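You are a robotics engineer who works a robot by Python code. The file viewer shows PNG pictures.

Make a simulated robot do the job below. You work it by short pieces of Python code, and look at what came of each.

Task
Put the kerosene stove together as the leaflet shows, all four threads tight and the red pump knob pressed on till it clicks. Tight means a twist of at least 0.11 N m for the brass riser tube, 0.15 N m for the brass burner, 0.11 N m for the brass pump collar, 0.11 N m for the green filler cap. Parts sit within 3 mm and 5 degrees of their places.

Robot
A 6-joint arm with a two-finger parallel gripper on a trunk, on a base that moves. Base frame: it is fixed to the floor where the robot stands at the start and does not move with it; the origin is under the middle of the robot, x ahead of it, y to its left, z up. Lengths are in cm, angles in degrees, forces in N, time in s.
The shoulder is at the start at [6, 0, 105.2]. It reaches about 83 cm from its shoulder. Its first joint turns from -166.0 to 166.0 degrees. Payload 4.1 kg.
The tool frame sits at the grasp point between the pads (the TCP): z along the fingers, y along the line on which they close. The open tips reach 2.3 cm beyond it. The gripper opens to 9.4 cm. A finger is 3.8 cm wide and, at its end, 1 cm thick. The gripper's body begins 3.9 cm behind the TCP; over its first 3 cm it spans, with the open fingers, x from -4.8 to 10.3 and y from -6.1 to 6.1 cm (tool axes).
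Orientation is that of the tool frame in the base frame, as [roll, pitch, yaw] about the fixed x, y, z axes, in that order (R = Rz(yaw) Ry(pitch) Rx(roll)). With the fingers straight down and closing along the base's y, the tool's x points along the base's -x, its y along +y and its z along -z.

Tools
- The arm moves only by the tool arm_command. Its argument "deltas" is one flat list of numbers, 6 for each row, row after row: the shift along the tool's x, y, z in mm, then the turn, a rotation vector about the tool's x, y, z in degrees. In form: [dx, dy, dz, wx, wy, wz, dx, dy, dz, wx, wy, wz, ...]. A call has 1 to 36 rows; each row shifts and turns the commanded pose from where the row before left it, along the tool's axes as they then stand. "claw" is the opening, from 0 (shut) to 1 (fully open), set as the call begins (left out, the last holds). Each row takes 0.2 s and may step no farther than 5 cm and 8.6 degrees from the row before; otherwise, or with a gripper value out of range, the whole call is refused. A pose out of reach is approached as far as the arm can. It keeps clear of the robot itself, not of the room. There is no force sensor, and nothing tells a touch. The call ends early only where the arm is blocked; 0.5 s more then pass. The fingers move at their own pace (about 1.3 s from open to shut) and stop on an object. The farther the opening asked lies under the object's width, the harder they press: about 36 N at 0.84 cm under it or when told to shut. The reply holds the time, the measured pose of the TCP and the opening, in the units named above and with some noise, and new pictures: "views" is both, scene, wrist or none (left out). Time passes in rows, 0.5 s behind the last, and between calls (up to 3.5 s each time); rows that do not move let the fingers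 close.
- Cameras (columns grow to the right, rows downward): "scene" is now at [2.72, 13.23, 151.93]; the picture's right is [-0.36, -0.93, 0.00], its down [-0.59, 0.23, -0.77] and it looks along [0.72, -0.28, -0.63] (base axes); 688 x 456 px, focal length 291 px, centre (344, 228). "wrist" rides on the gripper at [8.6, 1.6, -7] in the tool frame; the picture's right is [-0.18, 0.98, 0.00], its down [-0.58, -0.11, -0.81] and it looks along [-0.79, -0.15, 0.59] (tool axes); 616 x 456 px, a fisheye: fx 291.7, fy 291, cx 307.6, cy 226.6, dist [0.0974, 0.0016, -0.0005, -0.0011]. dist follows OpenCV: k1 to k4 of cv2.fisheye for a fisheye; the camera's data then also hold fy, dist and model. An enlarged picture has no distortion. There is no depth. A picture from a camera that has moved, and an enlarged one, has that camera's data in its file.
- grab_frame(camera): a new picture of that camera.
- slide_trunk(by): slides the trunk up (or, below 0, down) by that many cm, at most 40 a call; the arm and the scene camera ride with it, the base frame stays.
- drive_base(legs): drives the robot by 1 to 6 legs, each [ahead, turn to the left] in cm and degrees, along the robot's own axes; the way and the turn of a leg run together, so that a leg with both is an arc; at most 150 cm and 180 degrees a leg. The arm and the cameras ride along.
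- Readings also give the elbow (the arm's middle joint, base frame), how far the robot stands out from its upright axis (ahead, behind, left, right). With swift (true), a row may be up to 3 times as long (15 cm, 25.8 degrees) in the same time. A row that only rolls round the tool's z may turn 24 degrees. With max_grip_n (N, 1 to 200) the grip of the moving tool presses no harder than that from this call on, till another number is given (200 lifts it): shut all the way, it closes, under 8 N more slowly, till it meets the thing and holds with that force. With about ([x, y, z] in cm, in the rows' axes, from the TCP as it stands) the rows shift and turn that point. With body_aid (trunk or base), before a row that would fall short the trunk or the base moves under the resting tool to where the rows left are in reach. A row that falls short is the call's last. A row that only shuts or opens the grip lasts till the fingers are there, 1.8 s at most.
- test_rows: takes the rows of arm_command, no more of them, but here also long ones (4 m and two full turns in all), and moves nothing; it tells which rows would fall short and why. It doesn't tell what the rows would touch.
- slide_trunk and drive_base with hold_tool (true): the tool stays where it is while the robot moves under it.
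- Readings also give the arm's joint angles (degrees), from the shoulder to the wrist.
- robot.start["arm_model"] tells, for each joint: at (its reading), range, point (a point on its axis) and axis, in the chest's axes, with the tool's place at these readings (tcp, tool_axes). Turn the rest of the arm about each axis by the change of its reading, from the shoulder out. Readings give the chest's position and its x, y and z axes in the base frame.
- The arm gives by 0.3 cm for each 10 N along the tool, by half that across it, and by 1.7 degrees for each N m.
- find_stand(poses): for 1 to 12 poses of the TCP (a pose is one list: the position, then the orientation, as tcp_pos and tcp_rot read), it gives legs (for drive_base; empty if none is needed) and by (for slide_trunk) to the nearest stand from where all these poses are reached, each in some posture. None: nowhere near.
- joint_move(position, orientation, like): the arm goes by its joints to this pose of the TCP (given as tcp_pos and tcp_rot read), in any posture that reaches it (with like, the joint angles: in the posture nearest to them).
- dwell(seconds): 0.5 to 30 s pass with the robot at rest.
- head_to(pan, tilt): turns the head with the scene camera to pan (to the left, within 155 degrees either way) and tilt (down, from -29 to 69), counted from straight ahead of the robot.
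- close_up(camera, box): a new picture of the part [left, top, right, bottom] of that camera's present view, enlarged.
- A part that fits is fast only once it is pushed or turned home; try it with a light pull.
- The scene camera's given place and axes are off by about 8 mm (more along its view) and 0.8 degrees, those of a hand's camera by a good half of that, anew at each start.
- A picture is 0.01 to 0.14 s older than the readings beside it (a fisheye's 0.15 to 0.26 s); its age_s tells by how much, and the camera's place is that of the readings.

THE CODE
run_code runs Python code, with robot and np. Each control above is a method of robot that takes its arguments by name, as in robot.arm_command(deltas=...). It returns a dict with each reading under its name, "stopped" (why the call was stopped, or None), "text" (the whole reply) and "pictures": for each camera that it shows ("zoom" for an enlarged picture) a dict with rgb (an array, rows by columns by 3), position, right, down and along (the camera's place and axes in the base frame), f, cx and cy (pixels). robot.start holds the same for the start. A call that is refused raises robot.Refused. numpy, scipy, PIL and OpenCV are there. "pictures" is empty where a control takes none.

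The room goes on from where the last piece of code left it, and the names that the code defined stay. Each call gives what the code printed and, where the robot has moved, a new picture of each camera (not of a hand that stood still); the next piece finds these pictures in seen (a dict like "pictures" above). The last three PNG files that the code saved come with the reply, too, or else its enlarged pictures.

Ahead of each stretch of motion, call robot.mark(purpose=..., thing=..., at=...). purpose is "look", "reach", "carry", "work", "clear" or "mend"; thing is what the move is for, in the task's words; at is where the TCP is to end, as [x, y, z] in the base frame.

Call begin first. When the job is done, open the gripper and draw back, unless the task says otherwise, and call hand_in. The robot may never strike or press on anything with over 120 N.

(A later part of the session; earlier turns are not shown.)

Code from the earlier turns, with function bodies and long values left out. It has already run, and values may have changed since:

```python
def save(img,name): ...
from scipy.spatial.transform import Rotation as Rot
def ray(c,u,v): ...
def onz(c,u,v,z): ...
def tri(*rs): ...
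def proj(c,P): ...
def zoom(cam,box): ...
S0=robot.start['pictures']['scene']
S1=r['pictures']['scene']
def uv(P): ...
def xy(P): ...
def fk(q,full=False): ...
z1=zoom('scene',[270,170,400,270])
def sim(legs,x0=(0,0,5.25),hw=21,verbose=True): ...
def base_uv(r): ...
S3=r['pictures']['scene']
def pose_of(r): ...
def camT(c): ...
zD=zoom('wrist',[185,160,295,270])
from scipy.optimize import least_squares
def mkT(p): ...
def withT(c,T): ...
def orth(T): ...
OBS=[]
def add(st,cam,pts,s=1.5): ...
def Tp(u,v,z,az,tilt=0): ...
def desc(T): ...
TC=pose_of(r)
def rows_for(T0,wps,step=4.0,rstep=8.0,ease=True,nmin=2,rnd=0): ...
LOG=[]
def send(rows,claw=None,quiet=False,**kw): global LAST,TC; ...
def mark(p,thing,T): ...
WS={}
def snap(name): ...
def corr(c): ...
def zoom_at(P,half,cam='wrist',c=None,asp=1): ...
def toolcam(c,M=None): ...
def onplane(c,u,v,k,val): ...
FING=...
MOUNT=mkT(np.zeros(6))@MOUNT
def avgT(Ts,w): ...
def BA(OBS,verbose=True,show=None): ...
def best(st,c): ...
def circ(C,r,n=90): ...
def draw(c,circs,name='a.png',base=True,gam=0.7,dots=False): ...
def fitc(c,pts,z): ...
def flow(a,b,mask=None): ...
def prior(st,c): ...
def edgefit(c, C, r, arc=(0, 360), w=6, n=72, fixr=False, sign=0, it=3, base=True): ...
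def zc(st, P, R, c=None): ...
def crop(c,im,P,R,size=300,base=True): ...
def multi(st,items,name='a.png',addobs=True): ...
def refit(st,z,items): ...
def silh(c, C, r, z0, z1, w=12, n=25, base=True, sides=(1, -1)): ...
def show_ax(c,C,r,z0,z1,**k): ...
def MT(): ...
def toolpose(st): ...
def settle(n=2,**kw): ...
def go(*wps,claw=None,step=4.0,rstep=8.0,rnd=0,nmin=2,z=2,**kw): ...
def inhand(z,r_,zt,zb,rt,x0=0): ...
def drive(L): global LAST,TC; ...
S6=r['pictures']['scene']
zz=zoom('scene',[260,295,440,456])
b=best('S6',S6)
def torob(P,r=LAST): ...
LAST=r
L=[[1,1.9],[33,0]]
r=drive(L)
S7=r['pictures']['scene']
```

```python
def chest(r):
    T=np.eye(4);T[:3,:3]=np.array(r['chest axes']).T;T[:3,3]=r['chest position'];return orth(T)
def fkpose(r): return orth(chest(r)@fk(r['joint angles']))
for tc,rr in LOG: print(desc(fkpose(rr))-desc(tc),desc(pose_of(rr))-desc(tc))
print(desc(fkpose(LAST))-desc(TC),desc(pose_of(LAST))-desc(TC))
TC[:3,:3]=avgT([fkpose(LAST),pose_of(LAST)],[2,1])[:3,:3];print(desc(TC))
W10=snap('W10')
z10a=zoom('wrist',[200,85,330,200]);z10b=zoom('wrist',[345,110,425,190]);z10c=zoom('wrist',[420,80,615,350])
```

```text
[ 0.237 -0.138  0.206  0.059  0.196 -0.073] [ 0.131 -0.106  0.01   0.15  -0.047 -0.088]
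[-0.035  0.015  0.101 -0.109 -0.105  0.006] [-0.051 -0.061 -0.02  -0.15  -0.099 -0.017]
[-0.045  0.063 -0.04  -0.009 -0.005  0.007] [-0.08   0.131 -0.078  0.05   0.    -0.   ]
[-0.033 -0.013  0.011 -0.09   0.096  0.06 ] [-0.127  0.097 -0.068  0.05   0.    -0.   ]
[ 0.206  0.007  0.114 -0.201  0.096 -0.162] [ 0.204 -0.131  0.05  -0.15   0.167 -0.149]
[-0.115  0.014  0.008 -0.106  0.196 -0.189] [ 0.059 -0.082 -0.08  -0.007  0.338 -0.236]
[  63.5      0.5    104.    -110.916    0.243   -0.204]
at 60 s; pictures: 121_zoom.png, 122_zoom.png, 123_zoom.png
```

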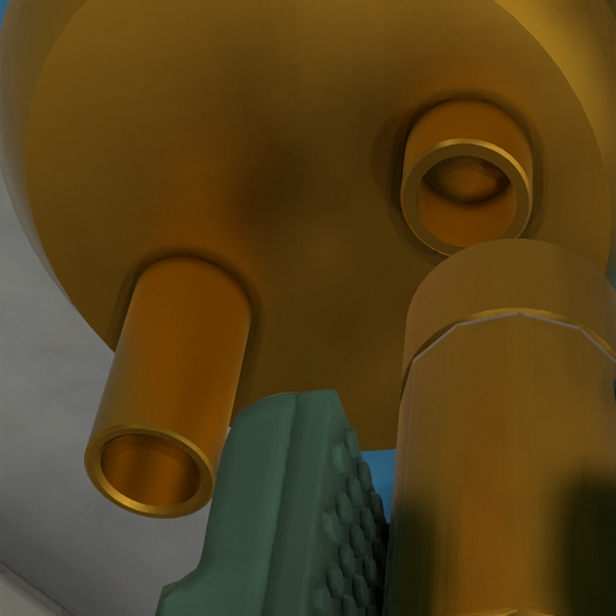

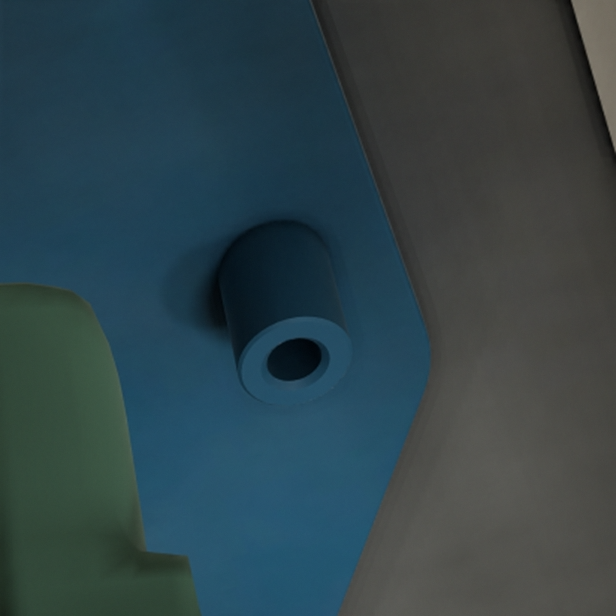

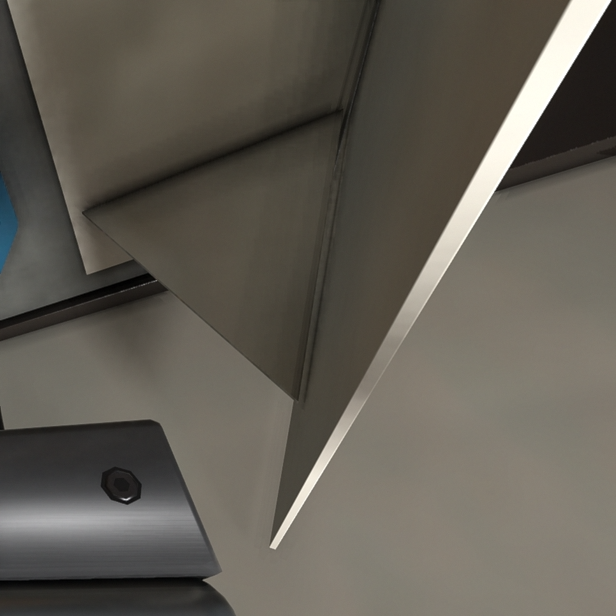

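```python
b=best('W10',z10c)
print('table edge',uv(onz(b,0,319,78.6)),uv(onz(b,145,273,78.6)),'wall line',[uv(onz(b,0,341,z)) for z in (78.6,80,82)])
print('leaf TL',uv(onz(b,272,547,104.7)),'sheet',uv(onz(b,87,275,78.8)),'prop',uv(onz(b,83,212,78.8)))
bd=best('W3',zD);print('W3 edge',uv(onz(bd,200,540,78.6)),uv(onz(bd,200,572,78.6)),uv(onz(bd,200,572,80)))
for st,c,pts in (('S1',S1,[(310,38)]),('S0',S0,[(216,242)]),('S3',S3,[(334,118)])): print(st,[uv(onz(best(st,c),*pts[0],z)) for z in (78.6,80)])
add('W10',z10a,dict(pump=(150,473),fill=(466,198)),2);add('W10',z10b,dict(sN=(295,362)),2)
add('W3',zD,dict(sN=(413,416),sL=(328,546),stud=(291,471)),2)
B=BA(OBS,show=['pump','sN','sF','lTR'])
b=best('W10',z10a)
print(edgefit(b,uv(B['P']['pump']),1.0,w=12)[:3],[edgefit(b,uv(onz(b,466,198,z)),1.1,w=12)[:3] for z in (89,90,91)])
zc1=zoom('scene',[380,90,450,210])
print(proj(best('S7',S7),camT(best('W10',W10))[:3,3]),proj(best('S7',zc1),camT(best('W10',W10))[:3,3]),np.linalg.norm(S7['position']-W10['position']),zc1['f'])
save(zc1['rgb'],'a.png')
```

```text
table edge [67.077 35.006 78.6  ] [52.202 35.235 78.6  ] wall line [array([68.469, 39.235, 78.6  ]), array([68.041, 37.222, 80.   ]), array([67.43 , 34.346, 82.   ])]
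leaf TL [ 53.117  31.64  104.7  ] sheet [57.233 32.289 78.8  ] prop [56.061 23.869 78.8  ]
W3 edge [81.286 35.507 78.6  ] [82.739 39.553 78.6  ] [81.569 37.076 80.   ]
S1 [array([94.429, 37.492, 78.6  ]), array([92.482, 37.069, 80.   ])]
S0 [array([94.521, 38.861, 78.6  ]), array([92.737, 38.376, 80.   ])]
S3 [array([94.135, 37.278, 78.6  ]), array([92.496, 36.037, 80.   ])]
dS [-0.097  0.263  0.059  0.096 -0.719  0.832] [0.259 0.27  0.22  0.154 0.145 0.107]
dW [ 0.171 -0.29  -0.255 -0.234 -0.655 -0.076] [0.029 0.141 0.132 0.106 0.113 0.092] fing [1.839 0.059 2.057] mount [ 8.919  1.818 -6.896]
W10 [ 0.005 -0.009 -0.001  0.003  0.002  0.002]
W4 [ 0.056  0.072 -0.031  0.156 -0.151 -0.065]
W5 [-0.248  0.245 -0.168  0.071  1.446 -1.15 ]
W6 [ 0.01  -0.03   0.028 -0.004 -0.024  0.012]
W7 [ 0.022 -0.012  0.023  0.02   0.021 -0.008]
lTR [ 52.624  -9.423 104.677] [0.099 0.128 0.209]
pump [72.869  2.848 94.12 ] [0.169 0.1   0.249]
sF [77.656 17.267 82.502] [0.45  0.219 0.456]
sN [63.105 18.09  82.118] [0.146 0.378 0.447]
(array([72.916,  2.877, 94.12 ]), np.float64(1.114963441528535), 0.20882741257181842) [(array([66.991,  3.983, 89.   ]), np.float64(1.2179449783918532), 0.2032185026350205), (array([66.607,  3.471, 90.   ]), np.float64(1.1604337056786271), 0.1813948551290286), (array([66.223,  2.963, 91.   ]), np.float64(1.1067540647662144), 0.18924892786383352)]
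[[419.183 176.509]] [[359.948 328.698]] 76.21146960923927 1106.0
at 60 s; pictures: a.png
```

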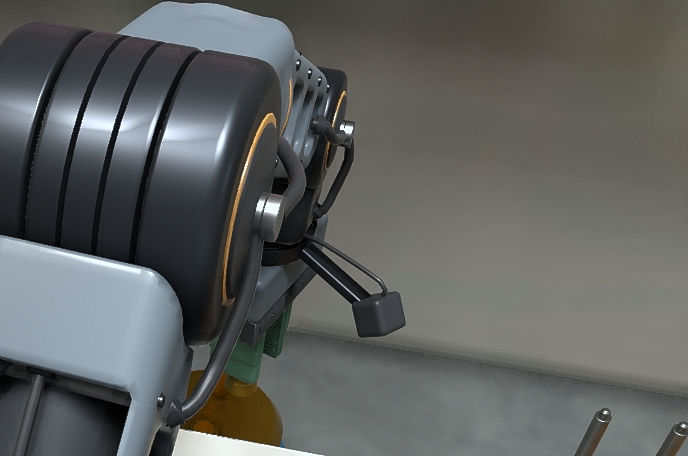

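```python
def ik(T,r=None,q0=None):
    r=r or LAST;Tc=np.linalg.inv(chest(r))@T;q=np.array(q0 if q0 is not None else r['joint angles'],float)
    idx=[0,1,3,4,5,6]
    def f(x):
        qq=q.copy();qq[idx]=x;D=np.linalg.inv(Tc)@fk(qq);return np.r_[D[:3,3],Rot.from_matrix(D[:3,:3]).as_rotvec()*20]
    o=least_squares(f,q[idx],bounds=([-164,-84,13,-164,-115,-400],[164,118,147,164,115,400]));q[idx]=o.x;return q,np.linalg.norm(o.fun)
def clear(T,r=None):
    r=r or LAST;q,e=ik(T,r);_,p=fk(q,True);C=chest(r);P=[uv((C@np.r_[x,1])[:3]) for x in p]
    E=np.array([[52.7+0.01*(v+9),v,104.7] for v in np.linspace(-9.4,31.6,42)])
    def d(a,b): 
        S=a+(b-a)*np.linspace(0,1,40)[:,None];return np.linalg.norm(S[:,None]-E[None],axis=2).min()
    return q.round(0),round(e,2),'forearm',round(d(P[4],P[5]),1),'elbow',round(d(P[3],P[4]),1),'upper',round(d(P[1],P[3]),1)
for T in (Tp(70.7,22.2,87,0),Tp(70.7,22.2,86,-90),Tp(66.7,3.6,91,-90),Tp(72.9,2.9,96,-90),Tp(71,30.4,96,-90),Tp(63,18,96,-90)): print(clear(T))
print(clear(TC))
zc2=zoom('scene',[230,60,460,440]);save(zc2['rgb'],'a.png')
```

```text
(array([  75.,   81.,    0.,   37.,    0.,   62., -165.]), np.float64(0.0), 'forearm', np.float64(8.5), 'elbow', np.float64(10.9), 'upper', np.float64(17.8))
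(array([ 75.,  83.,   0.,  35.,   0.,  62., -75.]), np.float64(0.0), 'forearm', np.float64(7.6), 'elbow', np.float64(9.9), 'upper', np.float64(17.1))
(array([ 92.,  61.,   0.,  70.,   0.,  49., -92.]), np.float64(0.0), 'forearm', np.float64(12.1), 'elbow', np.float64(19.3), 'upper', np.float64(27.2))
(array([ 93.,  70.,   0.,  43.,   0.,  67., -93.]), np.float64(0.0), 'forearm', np.float64(16.1), 'elbow', np.float64(17.9), 'upper', np.float64(22.4))
(array([ 68.,  85.,   0.,  13.,   0.,  81., -68.]), np.float64(0.38), 'forearm', np.float64(11.6), 'elbow', np.float64(12.8), 'upper', np.float64(17.2))
(array([ 77.,  51.,   0.,  80.,   0.,  49., -77.]), np.float64(0.0), 'forearm', np.float64(13.4), 'elbow', np.float64(24.9), 'upper', np.float64(33.0))
(array([ 96.,  42.,   0.,  81.,  -0.,  57., -75.]), np.float64(0.0), 'forearm', np.float64(20.0), 'elbow', np.float64(30.6), 'upper', np.float64(37.0))
at 60 s; pictures: a.png
```

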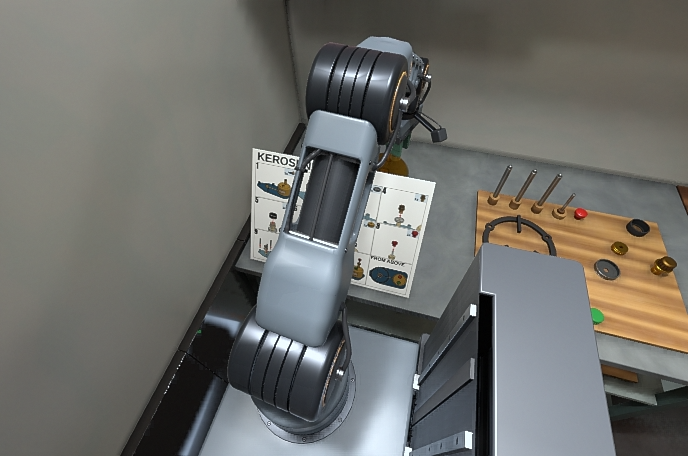

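```python
go(Tp(66.5,12,101,-80),Tp(69.3,19.5,95,-55),rnd=1)
W11=snap('W11')
z11a=zc('W11',[70.7,22.2,81.5],3.0);z11b=zc('W11',[63.1,18.1,81.5],2.5);z11c=zc('W11',[71,30.4,81.5],2.5)
```

```text
t 62.9 cmd [ 69.3  19.5  95.  -55.   -0.   -0. ] meas-cmd [ 0.011  0.064  0.02   0.15   0.058 -0.082] open 2.42 q [76.9, 64.7, 0.0, 54.5, 0.0, 60.8, -112.0] trunk 0.1
["joints allow a turn about the tool's z of: [280.0, -60.0]"]
at 63 s; pictures: scene, wrist, 129_zoom.png, 130_zoom.png, 131_zoom.png
```

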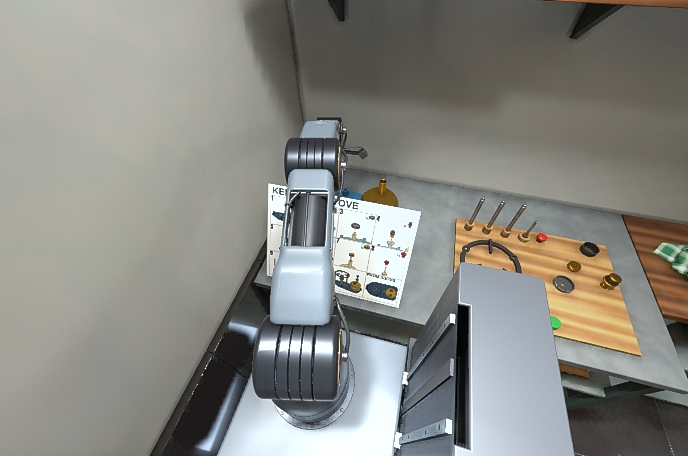

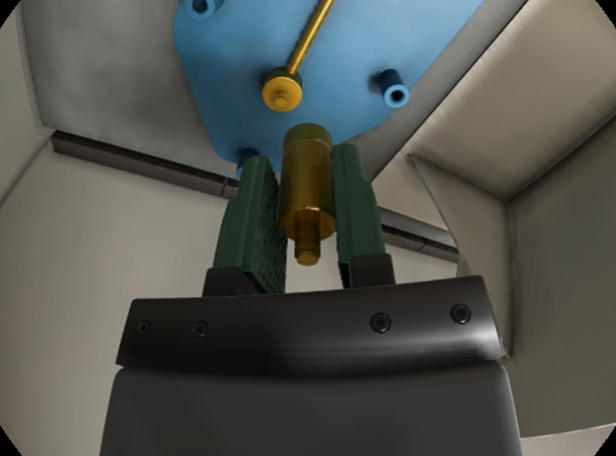

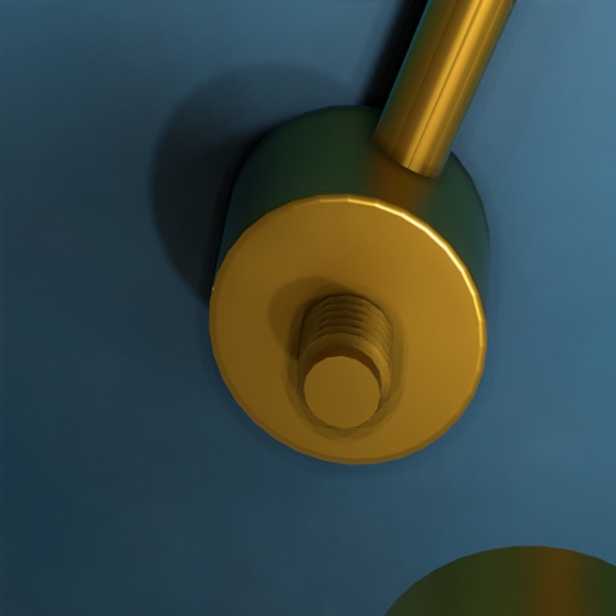

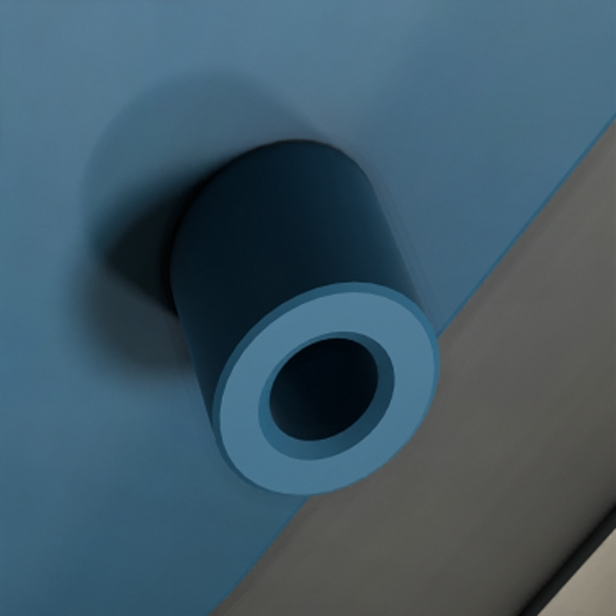

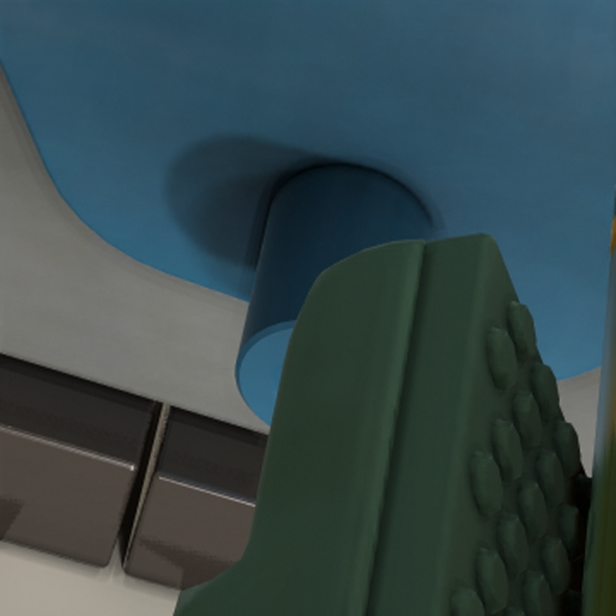

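```python
add('W11',z11a,dict(stud=(342.5,391.5)),1.2);add('W11',z11b,dict(sN=(326.5,395.5)),1.2)
z11d=zoom('wrist',[165,0,245,60])
B=BA(OBS,verbose=False)
t=refit('W11',z11a,[('stud',0.39,{})])+refit('W11',z11b,[('sN',0.62,dict(w=4))])+refit('W10',z10b,[('sN',0.62,dict(w=3))])
p=z11d['rgb'];B=BA(OBS,show=['stud','sN','sF','sL'])
save(np.hstack(t),'b.png');save(z11d['rgb'],'a.png')
S=uv(B['P']['stud']);b=best('W11',z11a)
for z in (81,81.3,81.6): print(edgefit(b,[S[0],S[1],z],1.45,w=25)[:3])
```

```text
W11 stud r 0.316 err 0.00 [-1390.12   1308.617]
W11 sN r 0.628 err 0.80 [327.264 401.695]
W10 sN r 0.565 err 0.15 [292.54  365.107]
dS [-0.679  0.165  0.212  0.135 -0.421  0.915] [0.281 0.279 0.224 0.159 0.155 0.112]
dW [ 0.325 -0.397 -0.018 -0.567 -1.285 -0.238] [0.037 0.143 0.138 0.12  0.149 0.097] fing [ 1.807 -0.012  2.054] mount [ 8.764  1.945 -6.67 ]
W10 [-0.06   0.007  0.001 -0.    -0.025 -0.01 ]
W11 [ 0.973 -2.29   3.203 -0.108 -0.957 -0.088]
W4 [-0.048  0.277 -0.135  0.685 -0.154 -0.05 ]
W5 [-0.283  0.34  -0.177  0.16   1.524 -1.011]
W6 [ 0.008  0.043 -0.005 -0.013 -0.013  0.045]
W7 [-0.019  0.062  0.027  0.009  0.027 -0.   ]
sF [78.158 17.351 82.342] [0.46  0.219 0.46 ]
sL [ 52.243 -20.22  111.99 ] [19.474 39.368 23.895]
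sN [63.61  17.957 82.31 ] [0.171 0.424 0.498]
stud [ 48.148 -32.243 118.124] [ 6.165 11.423  7.773]
  res W5 rodh [-1.674  2.661]
  res F (1, -1, 9.41) [-3.863  0.641]
  res F (-1, -1, 9.41) [ 1.692 -3.967]
  res F (1, 1, 5.21) [-3.613  0.85 ]
(array([ 48.167, -32.167,  81.   ]), np.float64(1.375656908990504), 0.195800602694967)
(array([ 48.2  , -32.264,  81.3  ]), np.float64(1.393961497091685), 0.6779531425706237)
(array([ 48.179, -32.284,  81.6  ]), np.float64(1.4117300263388193), 0.7965179381624353)
at 63 s; pictures: b.png, a.png
```

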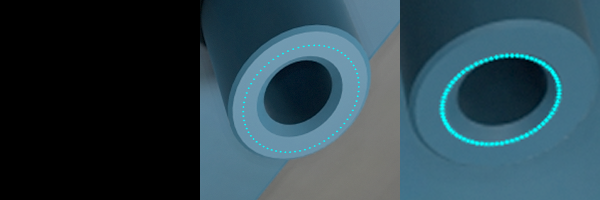

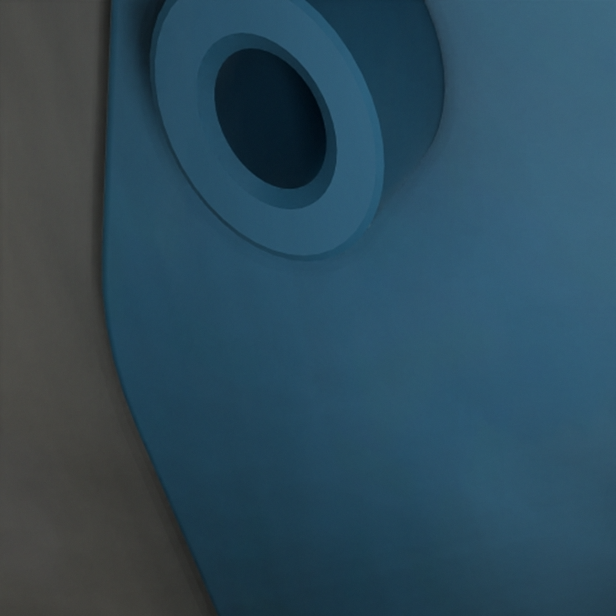

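```python
def rem(st,*ns): OBS[:]=[o for o in OBS if not(o[0]==st and o[2] in ns)]
def put(st,z,pts,s=1.2): rem(st,*pts.keys());add(st,z,pts,s)
ZP={}  # height priors of points
def BA(OBS,verbose=True,show=None):
    sts=sorted({o[0] for o in OBS});names=sorted({o[2] for o in OBS});ns=len(sts);grp={}
    for o in OBS: grp.setdefault((o[0],id(o[1])),[]).append(o)
    PR={k[0]:prior(k[0],v[0][1]) for k,v in grp.items()}
    P0=[]
    for n in names:
        oo=[o for o in OBS if o[2]==n];rs=[ray(withT(o[1],PR[o[0]][0]@mkT(D0[o[0][0]])),o[3],o[4]) for o in oo]
        if n in ZP: p,d=rs[-1];P0.append(p+d*(ZP[n][0]-p[2])/d[2])
        else: P0.append(tri(*rs)[0] if len({o[0] for o in oo})>1 else rs[0][0]+rs[0][1]*30)
    P0=np.array(P0)
    G=[(sts.index(k[0]),k[0][0]=='W',v[0][1],PR[k[0]][0],[names.index(o[2]) for o in v],np.array([[o[3],o[4]] for o in v],float),np.array([o[5] for o in v])) for k,v in grp.items()]
    SG=np.array([np.array([.11,.11,.11,.1,.1,.1])*PR[s][1] for s in sts])
    rob=lambda e: e/(1+(e/2.5)**2)**.25
    def f(x,det=False):
        dS,dW=mkT(x[:6]),mkT(x[6:12]);N=x[15:15+6*ns].reshape(-1,6);P=x[15+6*ns:].reshape(-1,3);fw,fe,fz=x[12:15]
        res=[x[:3]/0.8,x[3:6]/0.6,x[6:9]/0.4,x[9:12]/0.35,(N/SG).ravel(),[(fw-1.85)/.1,(fe-.05)/.1,(fz-2.1)/.2],((P-P0)/50).ravel(),[(P[names.index(n),2]-z)/s for n,(z,s) in ZP.items() if n in names]];D=[]
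        RN=Rot.from_rotvec(np.radians(N[:,3:])).as_matrix()
        for si,w,c,T,idx,UV,s in G:
            NT=np.eye(4);NT[:3,:3]=RN[si];NT[:3,3]=N[si,:3]
            e=proj(withT(c,T@NT@(dW if w else dS)),P[idx])-UV
            res.append(rob((e/s[:,None]).ravel()));D.append((sts[si],[names[i] for i in idx],e))
        for c,p,sx,sy,op in FING:
            e=proj(withT(c,MOUNT@dW),[sx*fw,sy*(op/2+fe),fz])-p;res.append(rob(e.ravel()/2.5));D.append(('F',[str((sx,sy,op))],e))
        return D if det else np.concatenate(res)
    x=np.r_[D0['S'],D0['W'],1.85,.05,2.0,np.zeros(6*ns),np.ravel(P0)]
    s=least_squares(f,x,method='lm',ftol=1e-5,max_nfev=20*len(x));x=s.x
    C=np.linalg.inv(s.jac.T@s.jac);sd=np.sqrt(np.diag(C))
    P=dict(zip(names,x[15+6*ns:].reshape(-1,3)));N=dict(zip(sts,x[15:15+6*ns].reshape(-1,6)))
    if verbose:
        print('dW',x[6:12],sd[6:12],'fing',x[12:15],'mount',(MOUNT@mkT(x[6:12]))[:3,3])
        for k in list(WS)[-4:]:
            if k in N: print(k,N[k])
        for i,n in enumerate(names):
            if show is None or n in show: print(n,uv(P[n]),sd[15+6*ns+3*i:18+6*ns+3*i])
        for st,nn,e in f(x,True):
            for a,b in zip(nn,e):
                if np.hypot(*b)>3.5: print('  res',st,a,b)
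    CP={s:PR[s][0]@mkT(N[s])@mkT(x[6:12] if s[0]=='W' else x[:6]) for s in sts}
    return dict(dS=x[:6],dW=x[6:12],P=P,N=N,CP=CP)
D0={'S':np.array([-.1,.26,.06,.1,-.72,.83]),'W':np.array([.17,-.29,-.255,-.234,-.655,-.076])}
put('W11',z11a,dict(stud=(342.5,391.5)));put('W11',z11b,dict(sN=(326.5,395.5)));put('W10',z10b,dict(sN=(294,363)),1.5);put('W11',z11d,dict(sF=(265,119)),3)
ZP['sL']=(82.3,.3)
B=BA(OBS,verbose=False)
t=refit('W11',z11a,[('stud',0.39,dict(w=4))])+refit('W11',z11b,[('sN',0.62,dict(w=4))])+refit('W10',z10b,[('sN',0.62,dict(w=3))])+refit('W11',z11d,[('sF',0.62,dict(w=5))])
B=BA(OBS,show=['stud','sN','sF','sL','pump'])
save(np.hstack(t),'b.png')
S=uv(B['P']['stud']);b=best('W11',z11a)
for z in (81,81.3,81.6): print(edgefit(b,[S[0],S[1],z],1.45,w=25)[:3])
```

```text
W11 stud r 0.392 err 0.23 [341.51  392.099]
W11 sN r 0.598 err 0.15 [325.407 396.875]
W10 sN r 0.591 err 0.22 [295.266 363.97 ]
W11 sF r 0.594 err 0.01 [266.764 123.491]
dW [ 0.145 -0.306 -0.354 -0.283 -0.534 -0.044] [0.026 0.138 0.123 0.097 0.097 0.089] fing [1.858 0.092 2.083] mount [ 9.011  1.809 -6.942]
W7 [ 0.038 -0.009  0.032  0.016  0.023 -0.009]
W10 [ 0.073  0.033 -0.012 -0.014  0.039  0.013]
W11 [-0.02  -0.079 -0.03   0.027 -0.003 -0.01 ]
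pump [72.753  2.867 94.218] [0.153 0.095 0.238]
sF [77.59  17.359 82.557] [0.109 0.107 0.313]
sL [71.08  30.899 82.3  ] [0.349 0.649 0.3  ]
sN [62.929 18.018 82.424] [0.062 0.081 0.211]
stud [70.467 21.903 82.811] [0.062 0.15  0.284]
(array([70.454, 21.991, 81.   ]), np.float64(1.3975494952876115), 0.7753680779712314)
(array([70.414, 22.134, 81.3  ]), np.float64(1.5168235136951325), 0.22842849609579718)
(array([70.453, 21.972, 81.6  ]), np.float64(1.4944040538150847), 0.2246780322716654)
at 63 s; pictures: b.png
```

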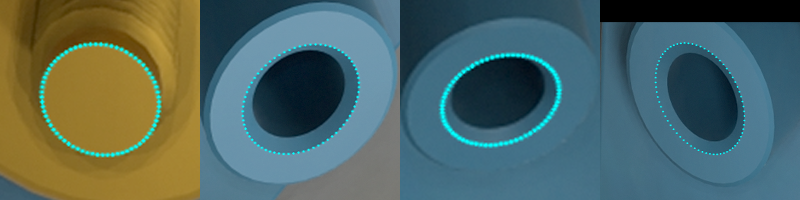

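```python
go(Tp(70.45,21.9,91.0,2))
W12=snap('W12')
z12a=zc('W12',[70.45,21.9,82.6],2.6);z12b=zc('W12',uv(B['P']['sN']),2.0);z12c=zc('W12',uv(B['P']['sL']),2.0)
```

```text
t 65.5 cmd [70.45 21.9  91.    2.    0.   -0.  ] meas-cmd [ 0.015 -0.041  0.09  -0.05   0.207 -0.193] open 2.42 q [75.0, 74.0, 0.0, 43.3, -0.2, 62.6, -166.8] trunk 0.1
["joints allow a turn about the tool's z of: [340.0, 0.0]"]
at 65 s; pictures: scene, wrist, 137_zoom.png, 138_zoom.png, 139_zoom.png
```

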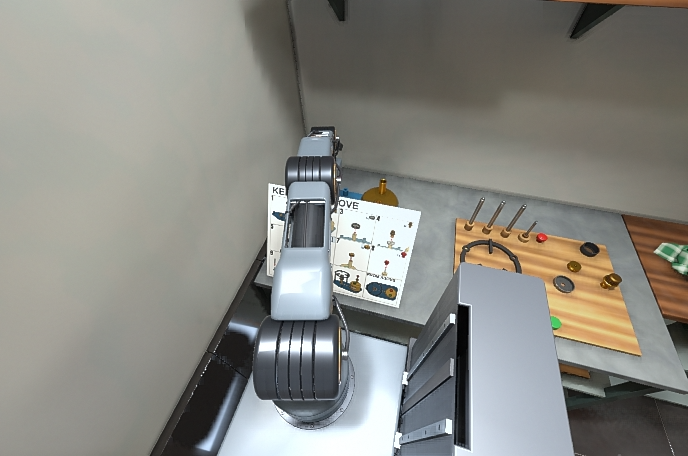

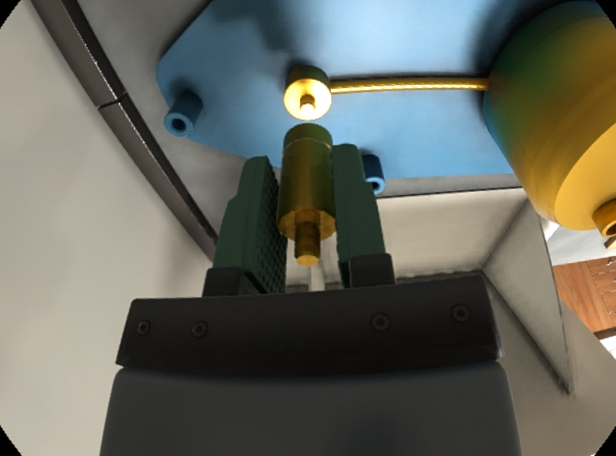

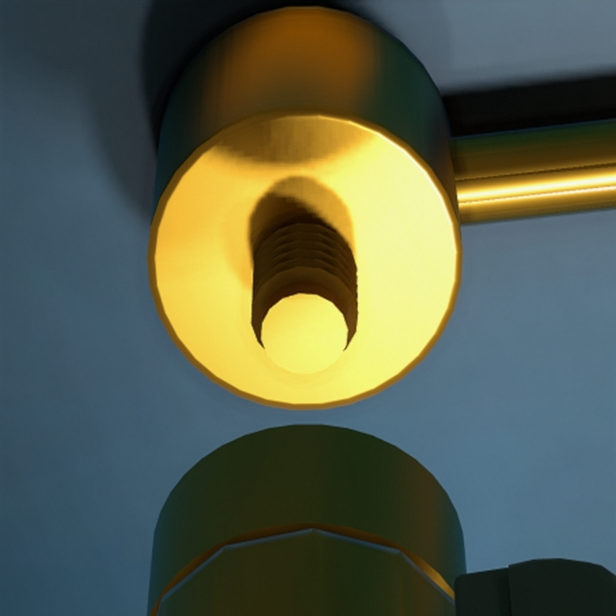

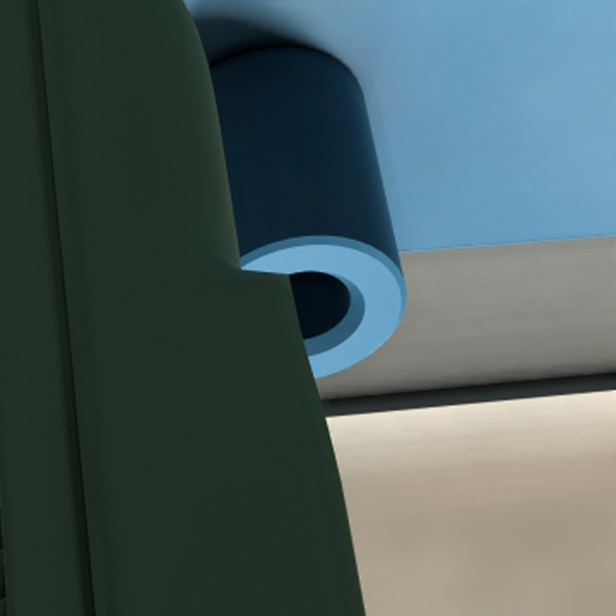

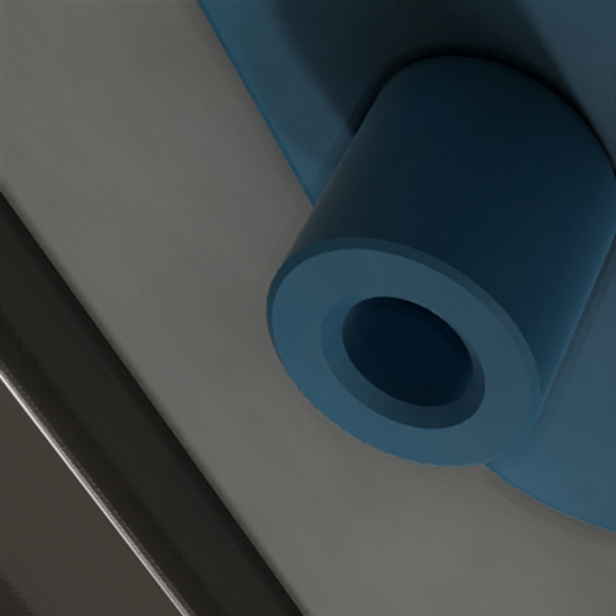

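```python
put('W12',z12a,dict(stud=(304.5,333),boss=(305,256)));put('W11',z11a,dict(boss=(348,329)),3);put('W12',z12b,dict(sN=(309,311)),3);put('W12',z12c,dict(sL=(403,360)),2)
ZP.pop('sL');B=BA(OBS,verbose=False)
t=refit('W12',z12a,[('stud',0.39,dict(w=4,arc=(-110,110))),('boss',1.48,dict(w=6,arc=(75,285)))])+refit('W11',z11a,[('boss',1.48,dict(w=6,arc=(75,285)))])+refit('W12',z12b,[('sN',0.595,dict(w=5,fixr=True,arc=[(45,190)]))])+refit('W12',z12c,[('sL',0.595,dict(w=5))])
save(np.hstack(t),'b.png')
B=BA(OBS,show=['stud','boss','sN','sF','sL','pump'])
def intool(st,n): return (np.linalg.inv(toolpose(st))@np.r_[B['P'][n],1])[:3]
print('stud in tool',intool('W12','stud'),intool('W12','boss'),desc(toolpose('W12'))-desc(TC))
z12h=zoom('wrist',[235,110,395,270]);inhand(z12h,1.215,-1.78,4.97,.39)
cs=[([-.05,-.03,-1.78],.39),([-.05,-.03,4.97],1.215)]
draw(toolcam(z12h),cs,'a.png',base=False);
```

```text
W12 stud r 0.395 err 0.22 [303.806 333.822]
W12 boss r 1.442 err 0.26 [304.956 269.343]
W11 boss r 1.508 err 0.18 [347.812 336.764]
W12 sN r 0.595 err 0.57 [306.672 314.027]
W12 sL r 0.583 err 0.31 [403.397 363.039]
dW [ 0.149 -0.31  -0.365 -0.304 -0.547 -0.051] [0.025 0.138 0.122 0.089 0.09  0.086] fing [1.861 0.096 2.084] mount [ 9.022  1.814 -6.945]
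W10 [ 0.066  0.034 -0.008 -0.017  0.034  0.014]
W11 [-0.001 -0.084 -0.028  0.026  0.014 -0.031]
W12 [-0.011  0.005 -0.014 -0.008 -0.018  0.019]
boss [70.438 21.947 81.627] [0.051 0.054 0.195]
pump [72.763  2.862 94.222] [0.151 0.093 0.236]
sF [77.57  17.342 82.584] [0.092 0.089 0.301]
sL [70.875 30.334 82.603] [0.085 0.132 0.233]
sN [62.941 17.984 82.468] [0.057 0.048 0.189]
stud [70.437 21.952 82.713] [0.05  0.054 0.192]
stud in tool [-0.132 -0.087  8.325] [-0.133 -0.084  9.411] [ 0.108 -0.017  0.039 -0.025  0.099 -0.089]
axis [-0.199 -0.1  ] y at x=0 -0.05887819589537502
axis [-0.234 -0.102] y at x=0 -0.05403418382483949
top (array([-0.063, -0.001, -1.78 ]), np.float64(0.393631882216331), 0.10015927148599518)
bot (array([-0.023, -0.011,  4.97 ]), 1.215, 0.24393038050493626)
at 65 s; pictures: b.png, a.png
```

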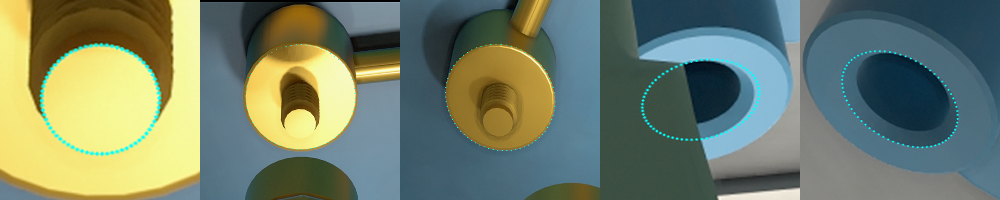

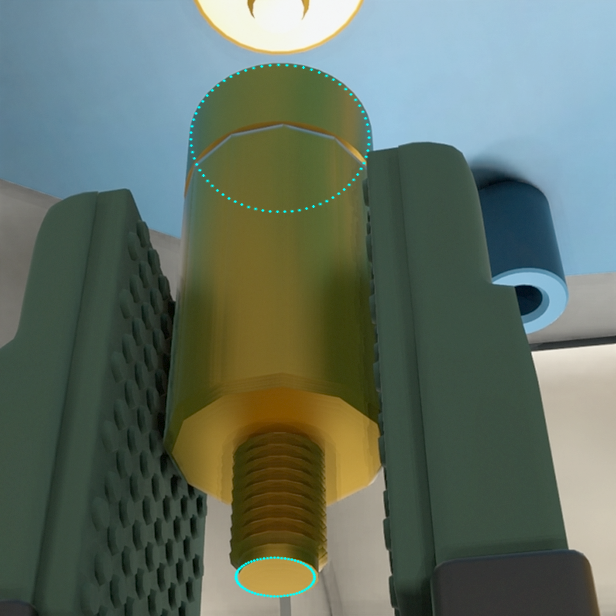

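```python
def pnp(c_raw,feats,sp=0.3,sr=0.15,T0=None,show=None,P=None):
    # feats: (name or point, r, kw). Returns tool pose from known circles
    T0=TC@OFFT if T0 is None else T0;obs=[];tiles=[]
    for n,r0,kw in feats:
        C=uv(B['P'][n]) if isinstance(n,str) else np.array(n,float);b=withT(c_raw,T0@MT());p=proj(b,xy(C))[0]
        half=float(np.clip(max(r0*1.5,1.2)/np.linalg.norm(xy(C)-b['position'])*300,32,200))
        if not(10<p[0]<606 and 10<p[1]<446): continue
        x0=np.clip(p[0]-half,0,616-2*half);y0=np.clip(p[1]-half,0,456-2*half);z=zoom('wrist',[x0,y0,x0+2*half,y0+2*half])
        b=withT(z,T0@MT());k=dict(w=22,fixr=True,it=4);k.update(kw)
        C1,r1,e,px=edgefit(b,C,r0,**k);obs.append((z,xy(C),px));tiles.append(crop(b,draw(b,[(C1,r1)],None),C1,r1*1.7,240))
        if show: print('  ',n,(C1-C)[:2],'err %.2f'%e)
    def f(x): return np.r_[x[:3]/sp,x[3:]/sr,np.concatenate([(proj(withT(z,T0@mkT(x)@MT()),C)[0]-px)/1.5 for z,C,px in obs])]
    o=least_squares(f,np.zeros(6));T=T0@mkT(o.x)
    if show: save(np.hstack(tiles),show);print('  pnp res',o.fun[6:]*1.5)
    return T
OFFT=np.eye(4)
go(Tp(70.35,21.97,88.6,2),step=1.2,z=0,quiet=True)
go(Tp(70.35,21.97,87.15,2),step=0.35)
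W13=snap('W13')
bossb=np.r_[uv(B['P']['boss'])[:2],81.7]
T=pnp(W13,[('sL',0.59,{})],show='b.png');print(desc(T),desc(T)-desc(TC))
z13=zoom('wrist',[250,75,365,190]);save(z13['rgb'],'a.png')
```

```text
["joints allow a turn about the tool's z of: [340.0, 0.0]"]
t 69.0 cmd [70.35 21.97 87.15  2.    0.   -0.  ] meas-cmd [-0.091 -0.049 -0.1   -0.05   0.307 -0.19 ] open 2.4 q [74.9, 79.0, 0.0, 40.5, -0.3, 60.3, -166.7] trunk 0.1
["joints allow a turn about the tool's z of: [340.0, 0.0]"]
   sL [-0.183  0.077] err 0.26
  pnp res [-0.003 -0.024]
[70.465 21.97  87.062  1.996  0.002 -0.003] [ 0.115 -0.    -0.088 -0.004  0.002 -0.003]
at 69 s; pictures: scene, wrist, b.png, a.png
```

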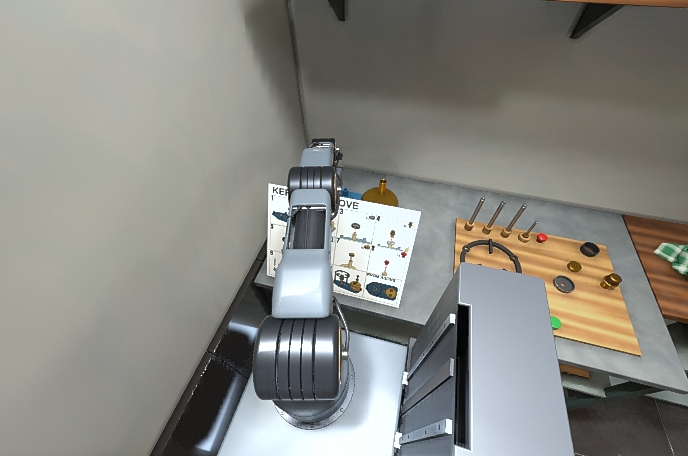

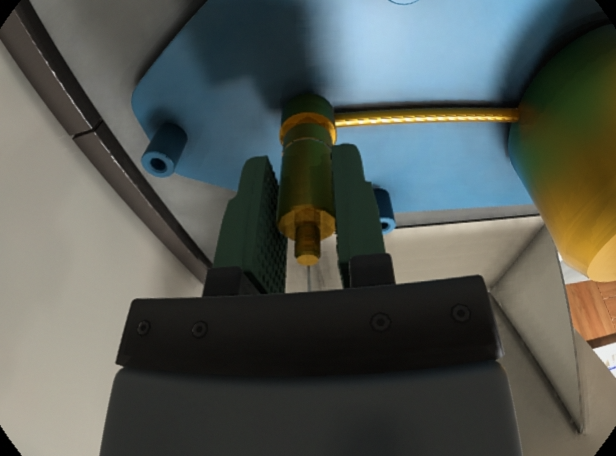

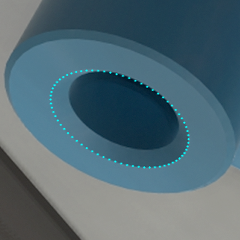

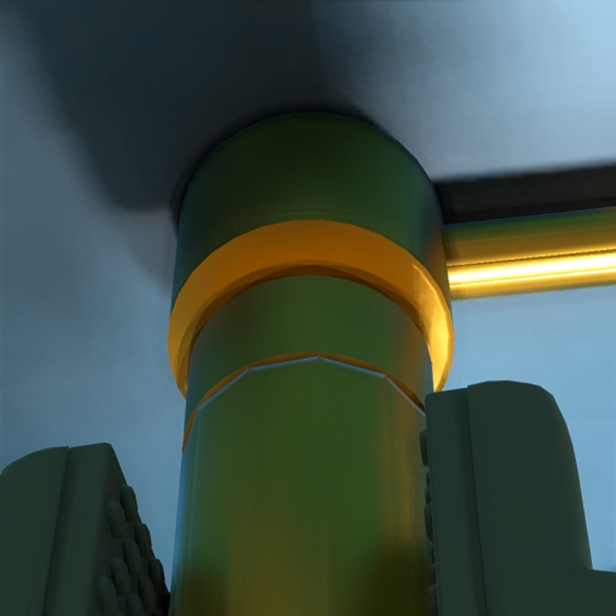

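```python
def gap(c,C0,r,arc,w=10):
    # height (tool z) of a coaxial circle of known radius, from its near arc
    out=[]
    C=np.array(C0,float)
    for i in range(3):
        C1,_,e,_=edgefit(c,C,r,arc=arc,w=w if i==0 else 4,fixr=True,base=False)
        pos=c['position'];k=(C0[0]+r*0.85-pos[0])/(C1[0]+r*0.85-pos[0]);C=np.array([C0[0],C1[1],pos[2]+(C1[2]-pos[2])*k])
    return C,e
def risergap(name='a.png'):
    z=zoom('wrist',[250,75,365,190]);c=toolcam(z)
    a,e1=gap(c,[-.03,0,4.97],1.215,(-60,60),w=6);b,e2=gap(c,[-.03,0,GB],1.44,(-60,60),w=20)
    print('riser foot',a,'boss',b,'gap %.3f'%(b[2]-a[2]),round(e1,2),round(e2,2));draw(c,[(a,1.215),(b,1.44)],name,base=False);return a,b
GB=5.45;risergap('b.png')
go(Tp(70.35,21.97,86.85,2),step=0.15)
GB=5.25;risergap();
```

```text
riser foot [-0.03  -0.017  4.985] boss [-0.03  -0.019  5.556] gap 0.571 0.26 0.44
t 70.2 cmd [70.35 21.97 86.85  2.    0.   -0.  ] meas-cmd [-0.091 -0.049  0.19  -0.05   0.307 -0.19 ] open 2.4 q [74.9, 79.3, 0.0, 40.1, -0.3, 60.5, -166.7] trunk 0.1
["joints allow a turn about the tool's z of: [340.0, 0.0]"]
riser foot [-0.03  -0.016  4.983] boss [-0.03  -0.023  5.555] gap 0.572 0.25 0.48
at 70 s; pictures: scene, wrist, b.png, a.png
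```

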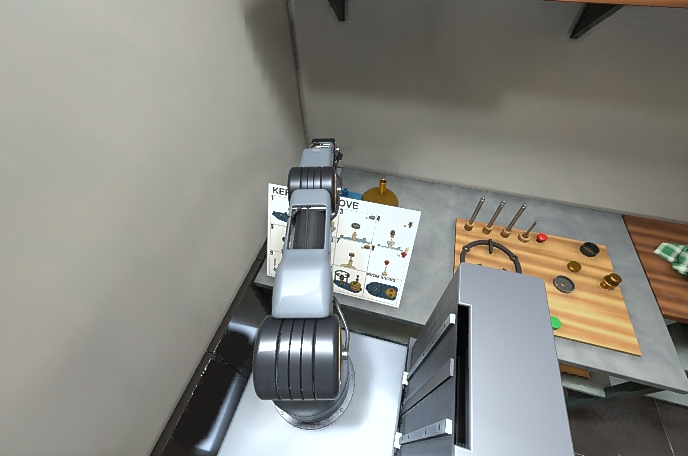

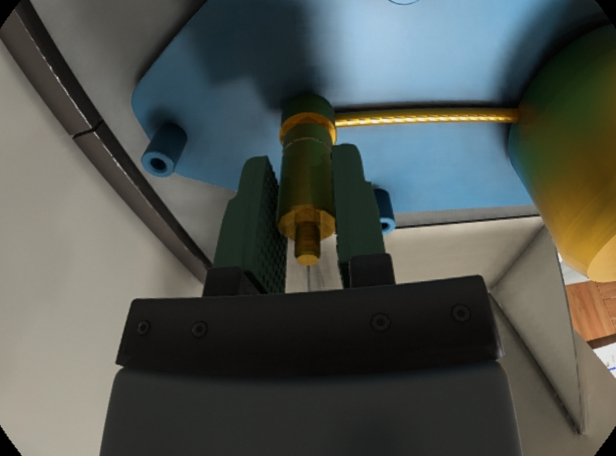

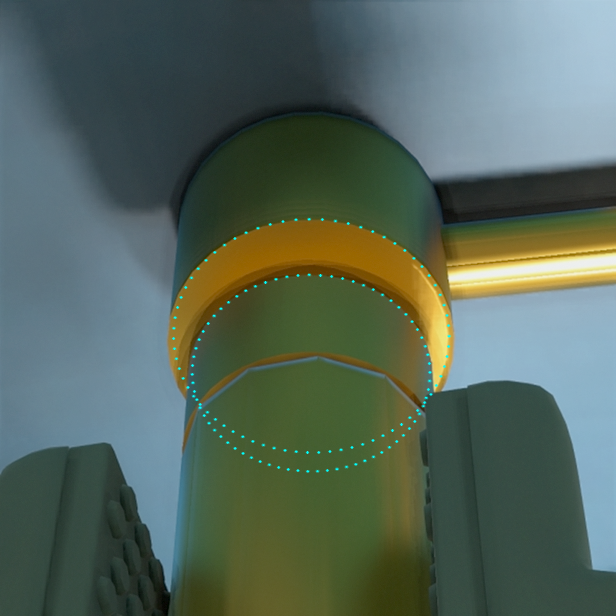

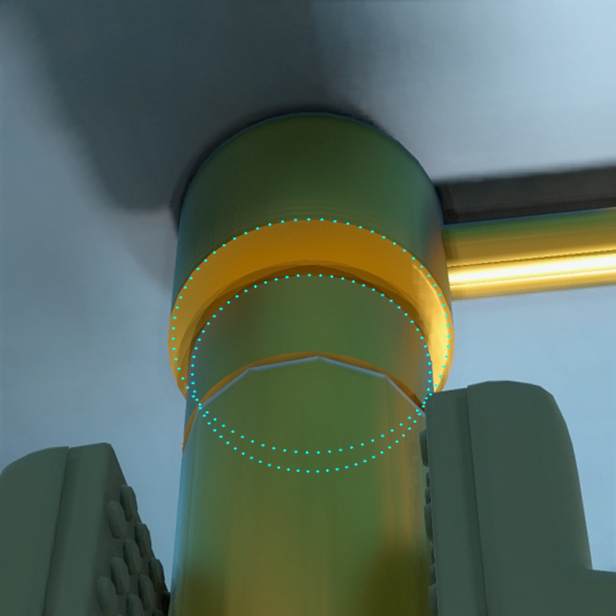

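```python
def roll(deg,dz=0,per=None,z=2,**kw):
    per=per or (20 if dz==0 else 8.4)
    n=int(np.ceil(abs(deg)/per))+1;w=np.ones(n);w[0]=w[-1]=.5;w/=w.sum()
    rows=np.zeros((n+z,6));rows[:n,5]=w*deg;rows[:n,2]=w*dz*10
    return send(rows,**kw)
mark('work','brass riser tube',TC)
roll(150,max_grip_n=14)
GB=5.45;risergap();
```

```text
t 72.5 cmd [  70.35   21.97   86.85 -148.      0.     -0.  ] meas-cmd [-0.107  0.02   0.25   0.15   0.     0.   ] open 2.4 q [75.0, 79.4, 0.0, 39.9, 0.0, 60.7, -17.1] trunk 0.1
["joints allow a turn about the tool's z of: [190.0, -150.0]"]
riser foot [-0.03  -0.01   4.996] boss [-0.03  -0.005  5.387] gap 0.391 0.43 0.21
at 73 s; pictures: scene, wrist, a.png
```

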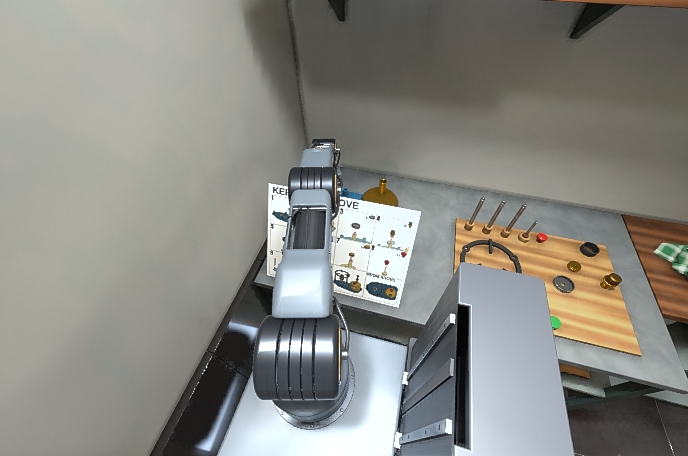

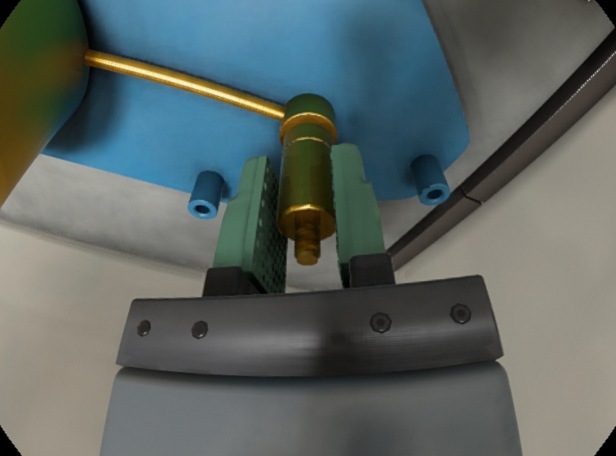

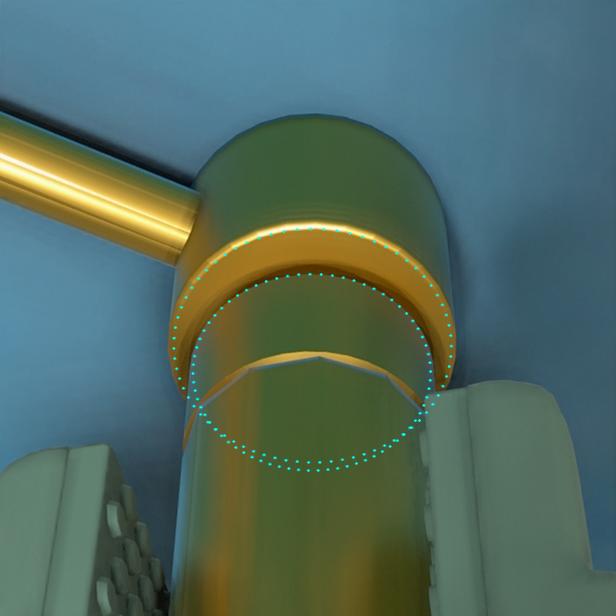

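```python
def prior(st,c):
    T=orth(camT(c))
    if st in WS:
        w=WS[st]
        if w.get('contact'): return avgT([T,pose_of(w['r'])@MOUNT],[1,1]),0.8
        return avgT([T,pose_of(w['r'])@MOUNT,w['TC']@MOUNT],[1,1,1]),(np.array([3,3,3,12,12,12.]) if w.get('loose') else 0.6)
    return T,1.0
W14=snap('W14');WS['W14']['contact']=True
multi('W14',[('sF',None,0.59,dict(fixr=True,w=12)),('sL',None,0.59,dict(fixr=True,w=12))],name='b.png')
def bossz(name=None):
    z=zoom('wrist',[250,75,365,190]);c=toolcam(z)
    b,e=gap(c,[-.03,0,BZ],1.5,(-40,40),w=12);a,e1=gap(c,[-.03,0,4.97],1.215,(-60,60),w=6)
    print('boss foot',b,'riser foot',a,'diff %.3f'%(b[2]-a[2]));draw(c,[(b,1.5),(a,1.215)],name,base=False);return z
print([onplane(toolcam(z13),310,113,0,1.47)])
BZ=onplane(toolcam(z13),310,114,0,1.47)[2]
print(gap(toolcam(z13),[-.03,0,BZ],1.5,(-40,40),w=8))
bossz()
roll(186)
bossz('a.png');
```

```text
sF [77.642 17.283 82.584] r 0.590 err 0.52
sL [70.943 30.34  82.603] r 0.590 err 0.44
[array([1.47 , 0.252, 7.334])]
(array([-0.03 , -0.026,  7.41 ]), 0.21145743669011752)
boss foot [-0.03  -0.01   7.374] riser foot [-0.03  -0.01   4.997] diff 2.377
t 75.2 cmd [70.35 21.97 86.85 26.    0.   -0.  ] meas-cmd [-0.14   0.047  0.17  -0.15  -0.     0.   ] open 2.4 q [75.0, 79.8, 0.0, 39.3, 0.0, 60.9, 169.3] trunk 0.1
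["joints allow a turn about the tool's z of: [0.0, -340.0]"]
boss foot [-0.03  -0.013  7.292] riser foot [-0.03  -0.007  4.992] diff 2.300
at 75 s; pictures: scene, wrist, b.png, a.png
```

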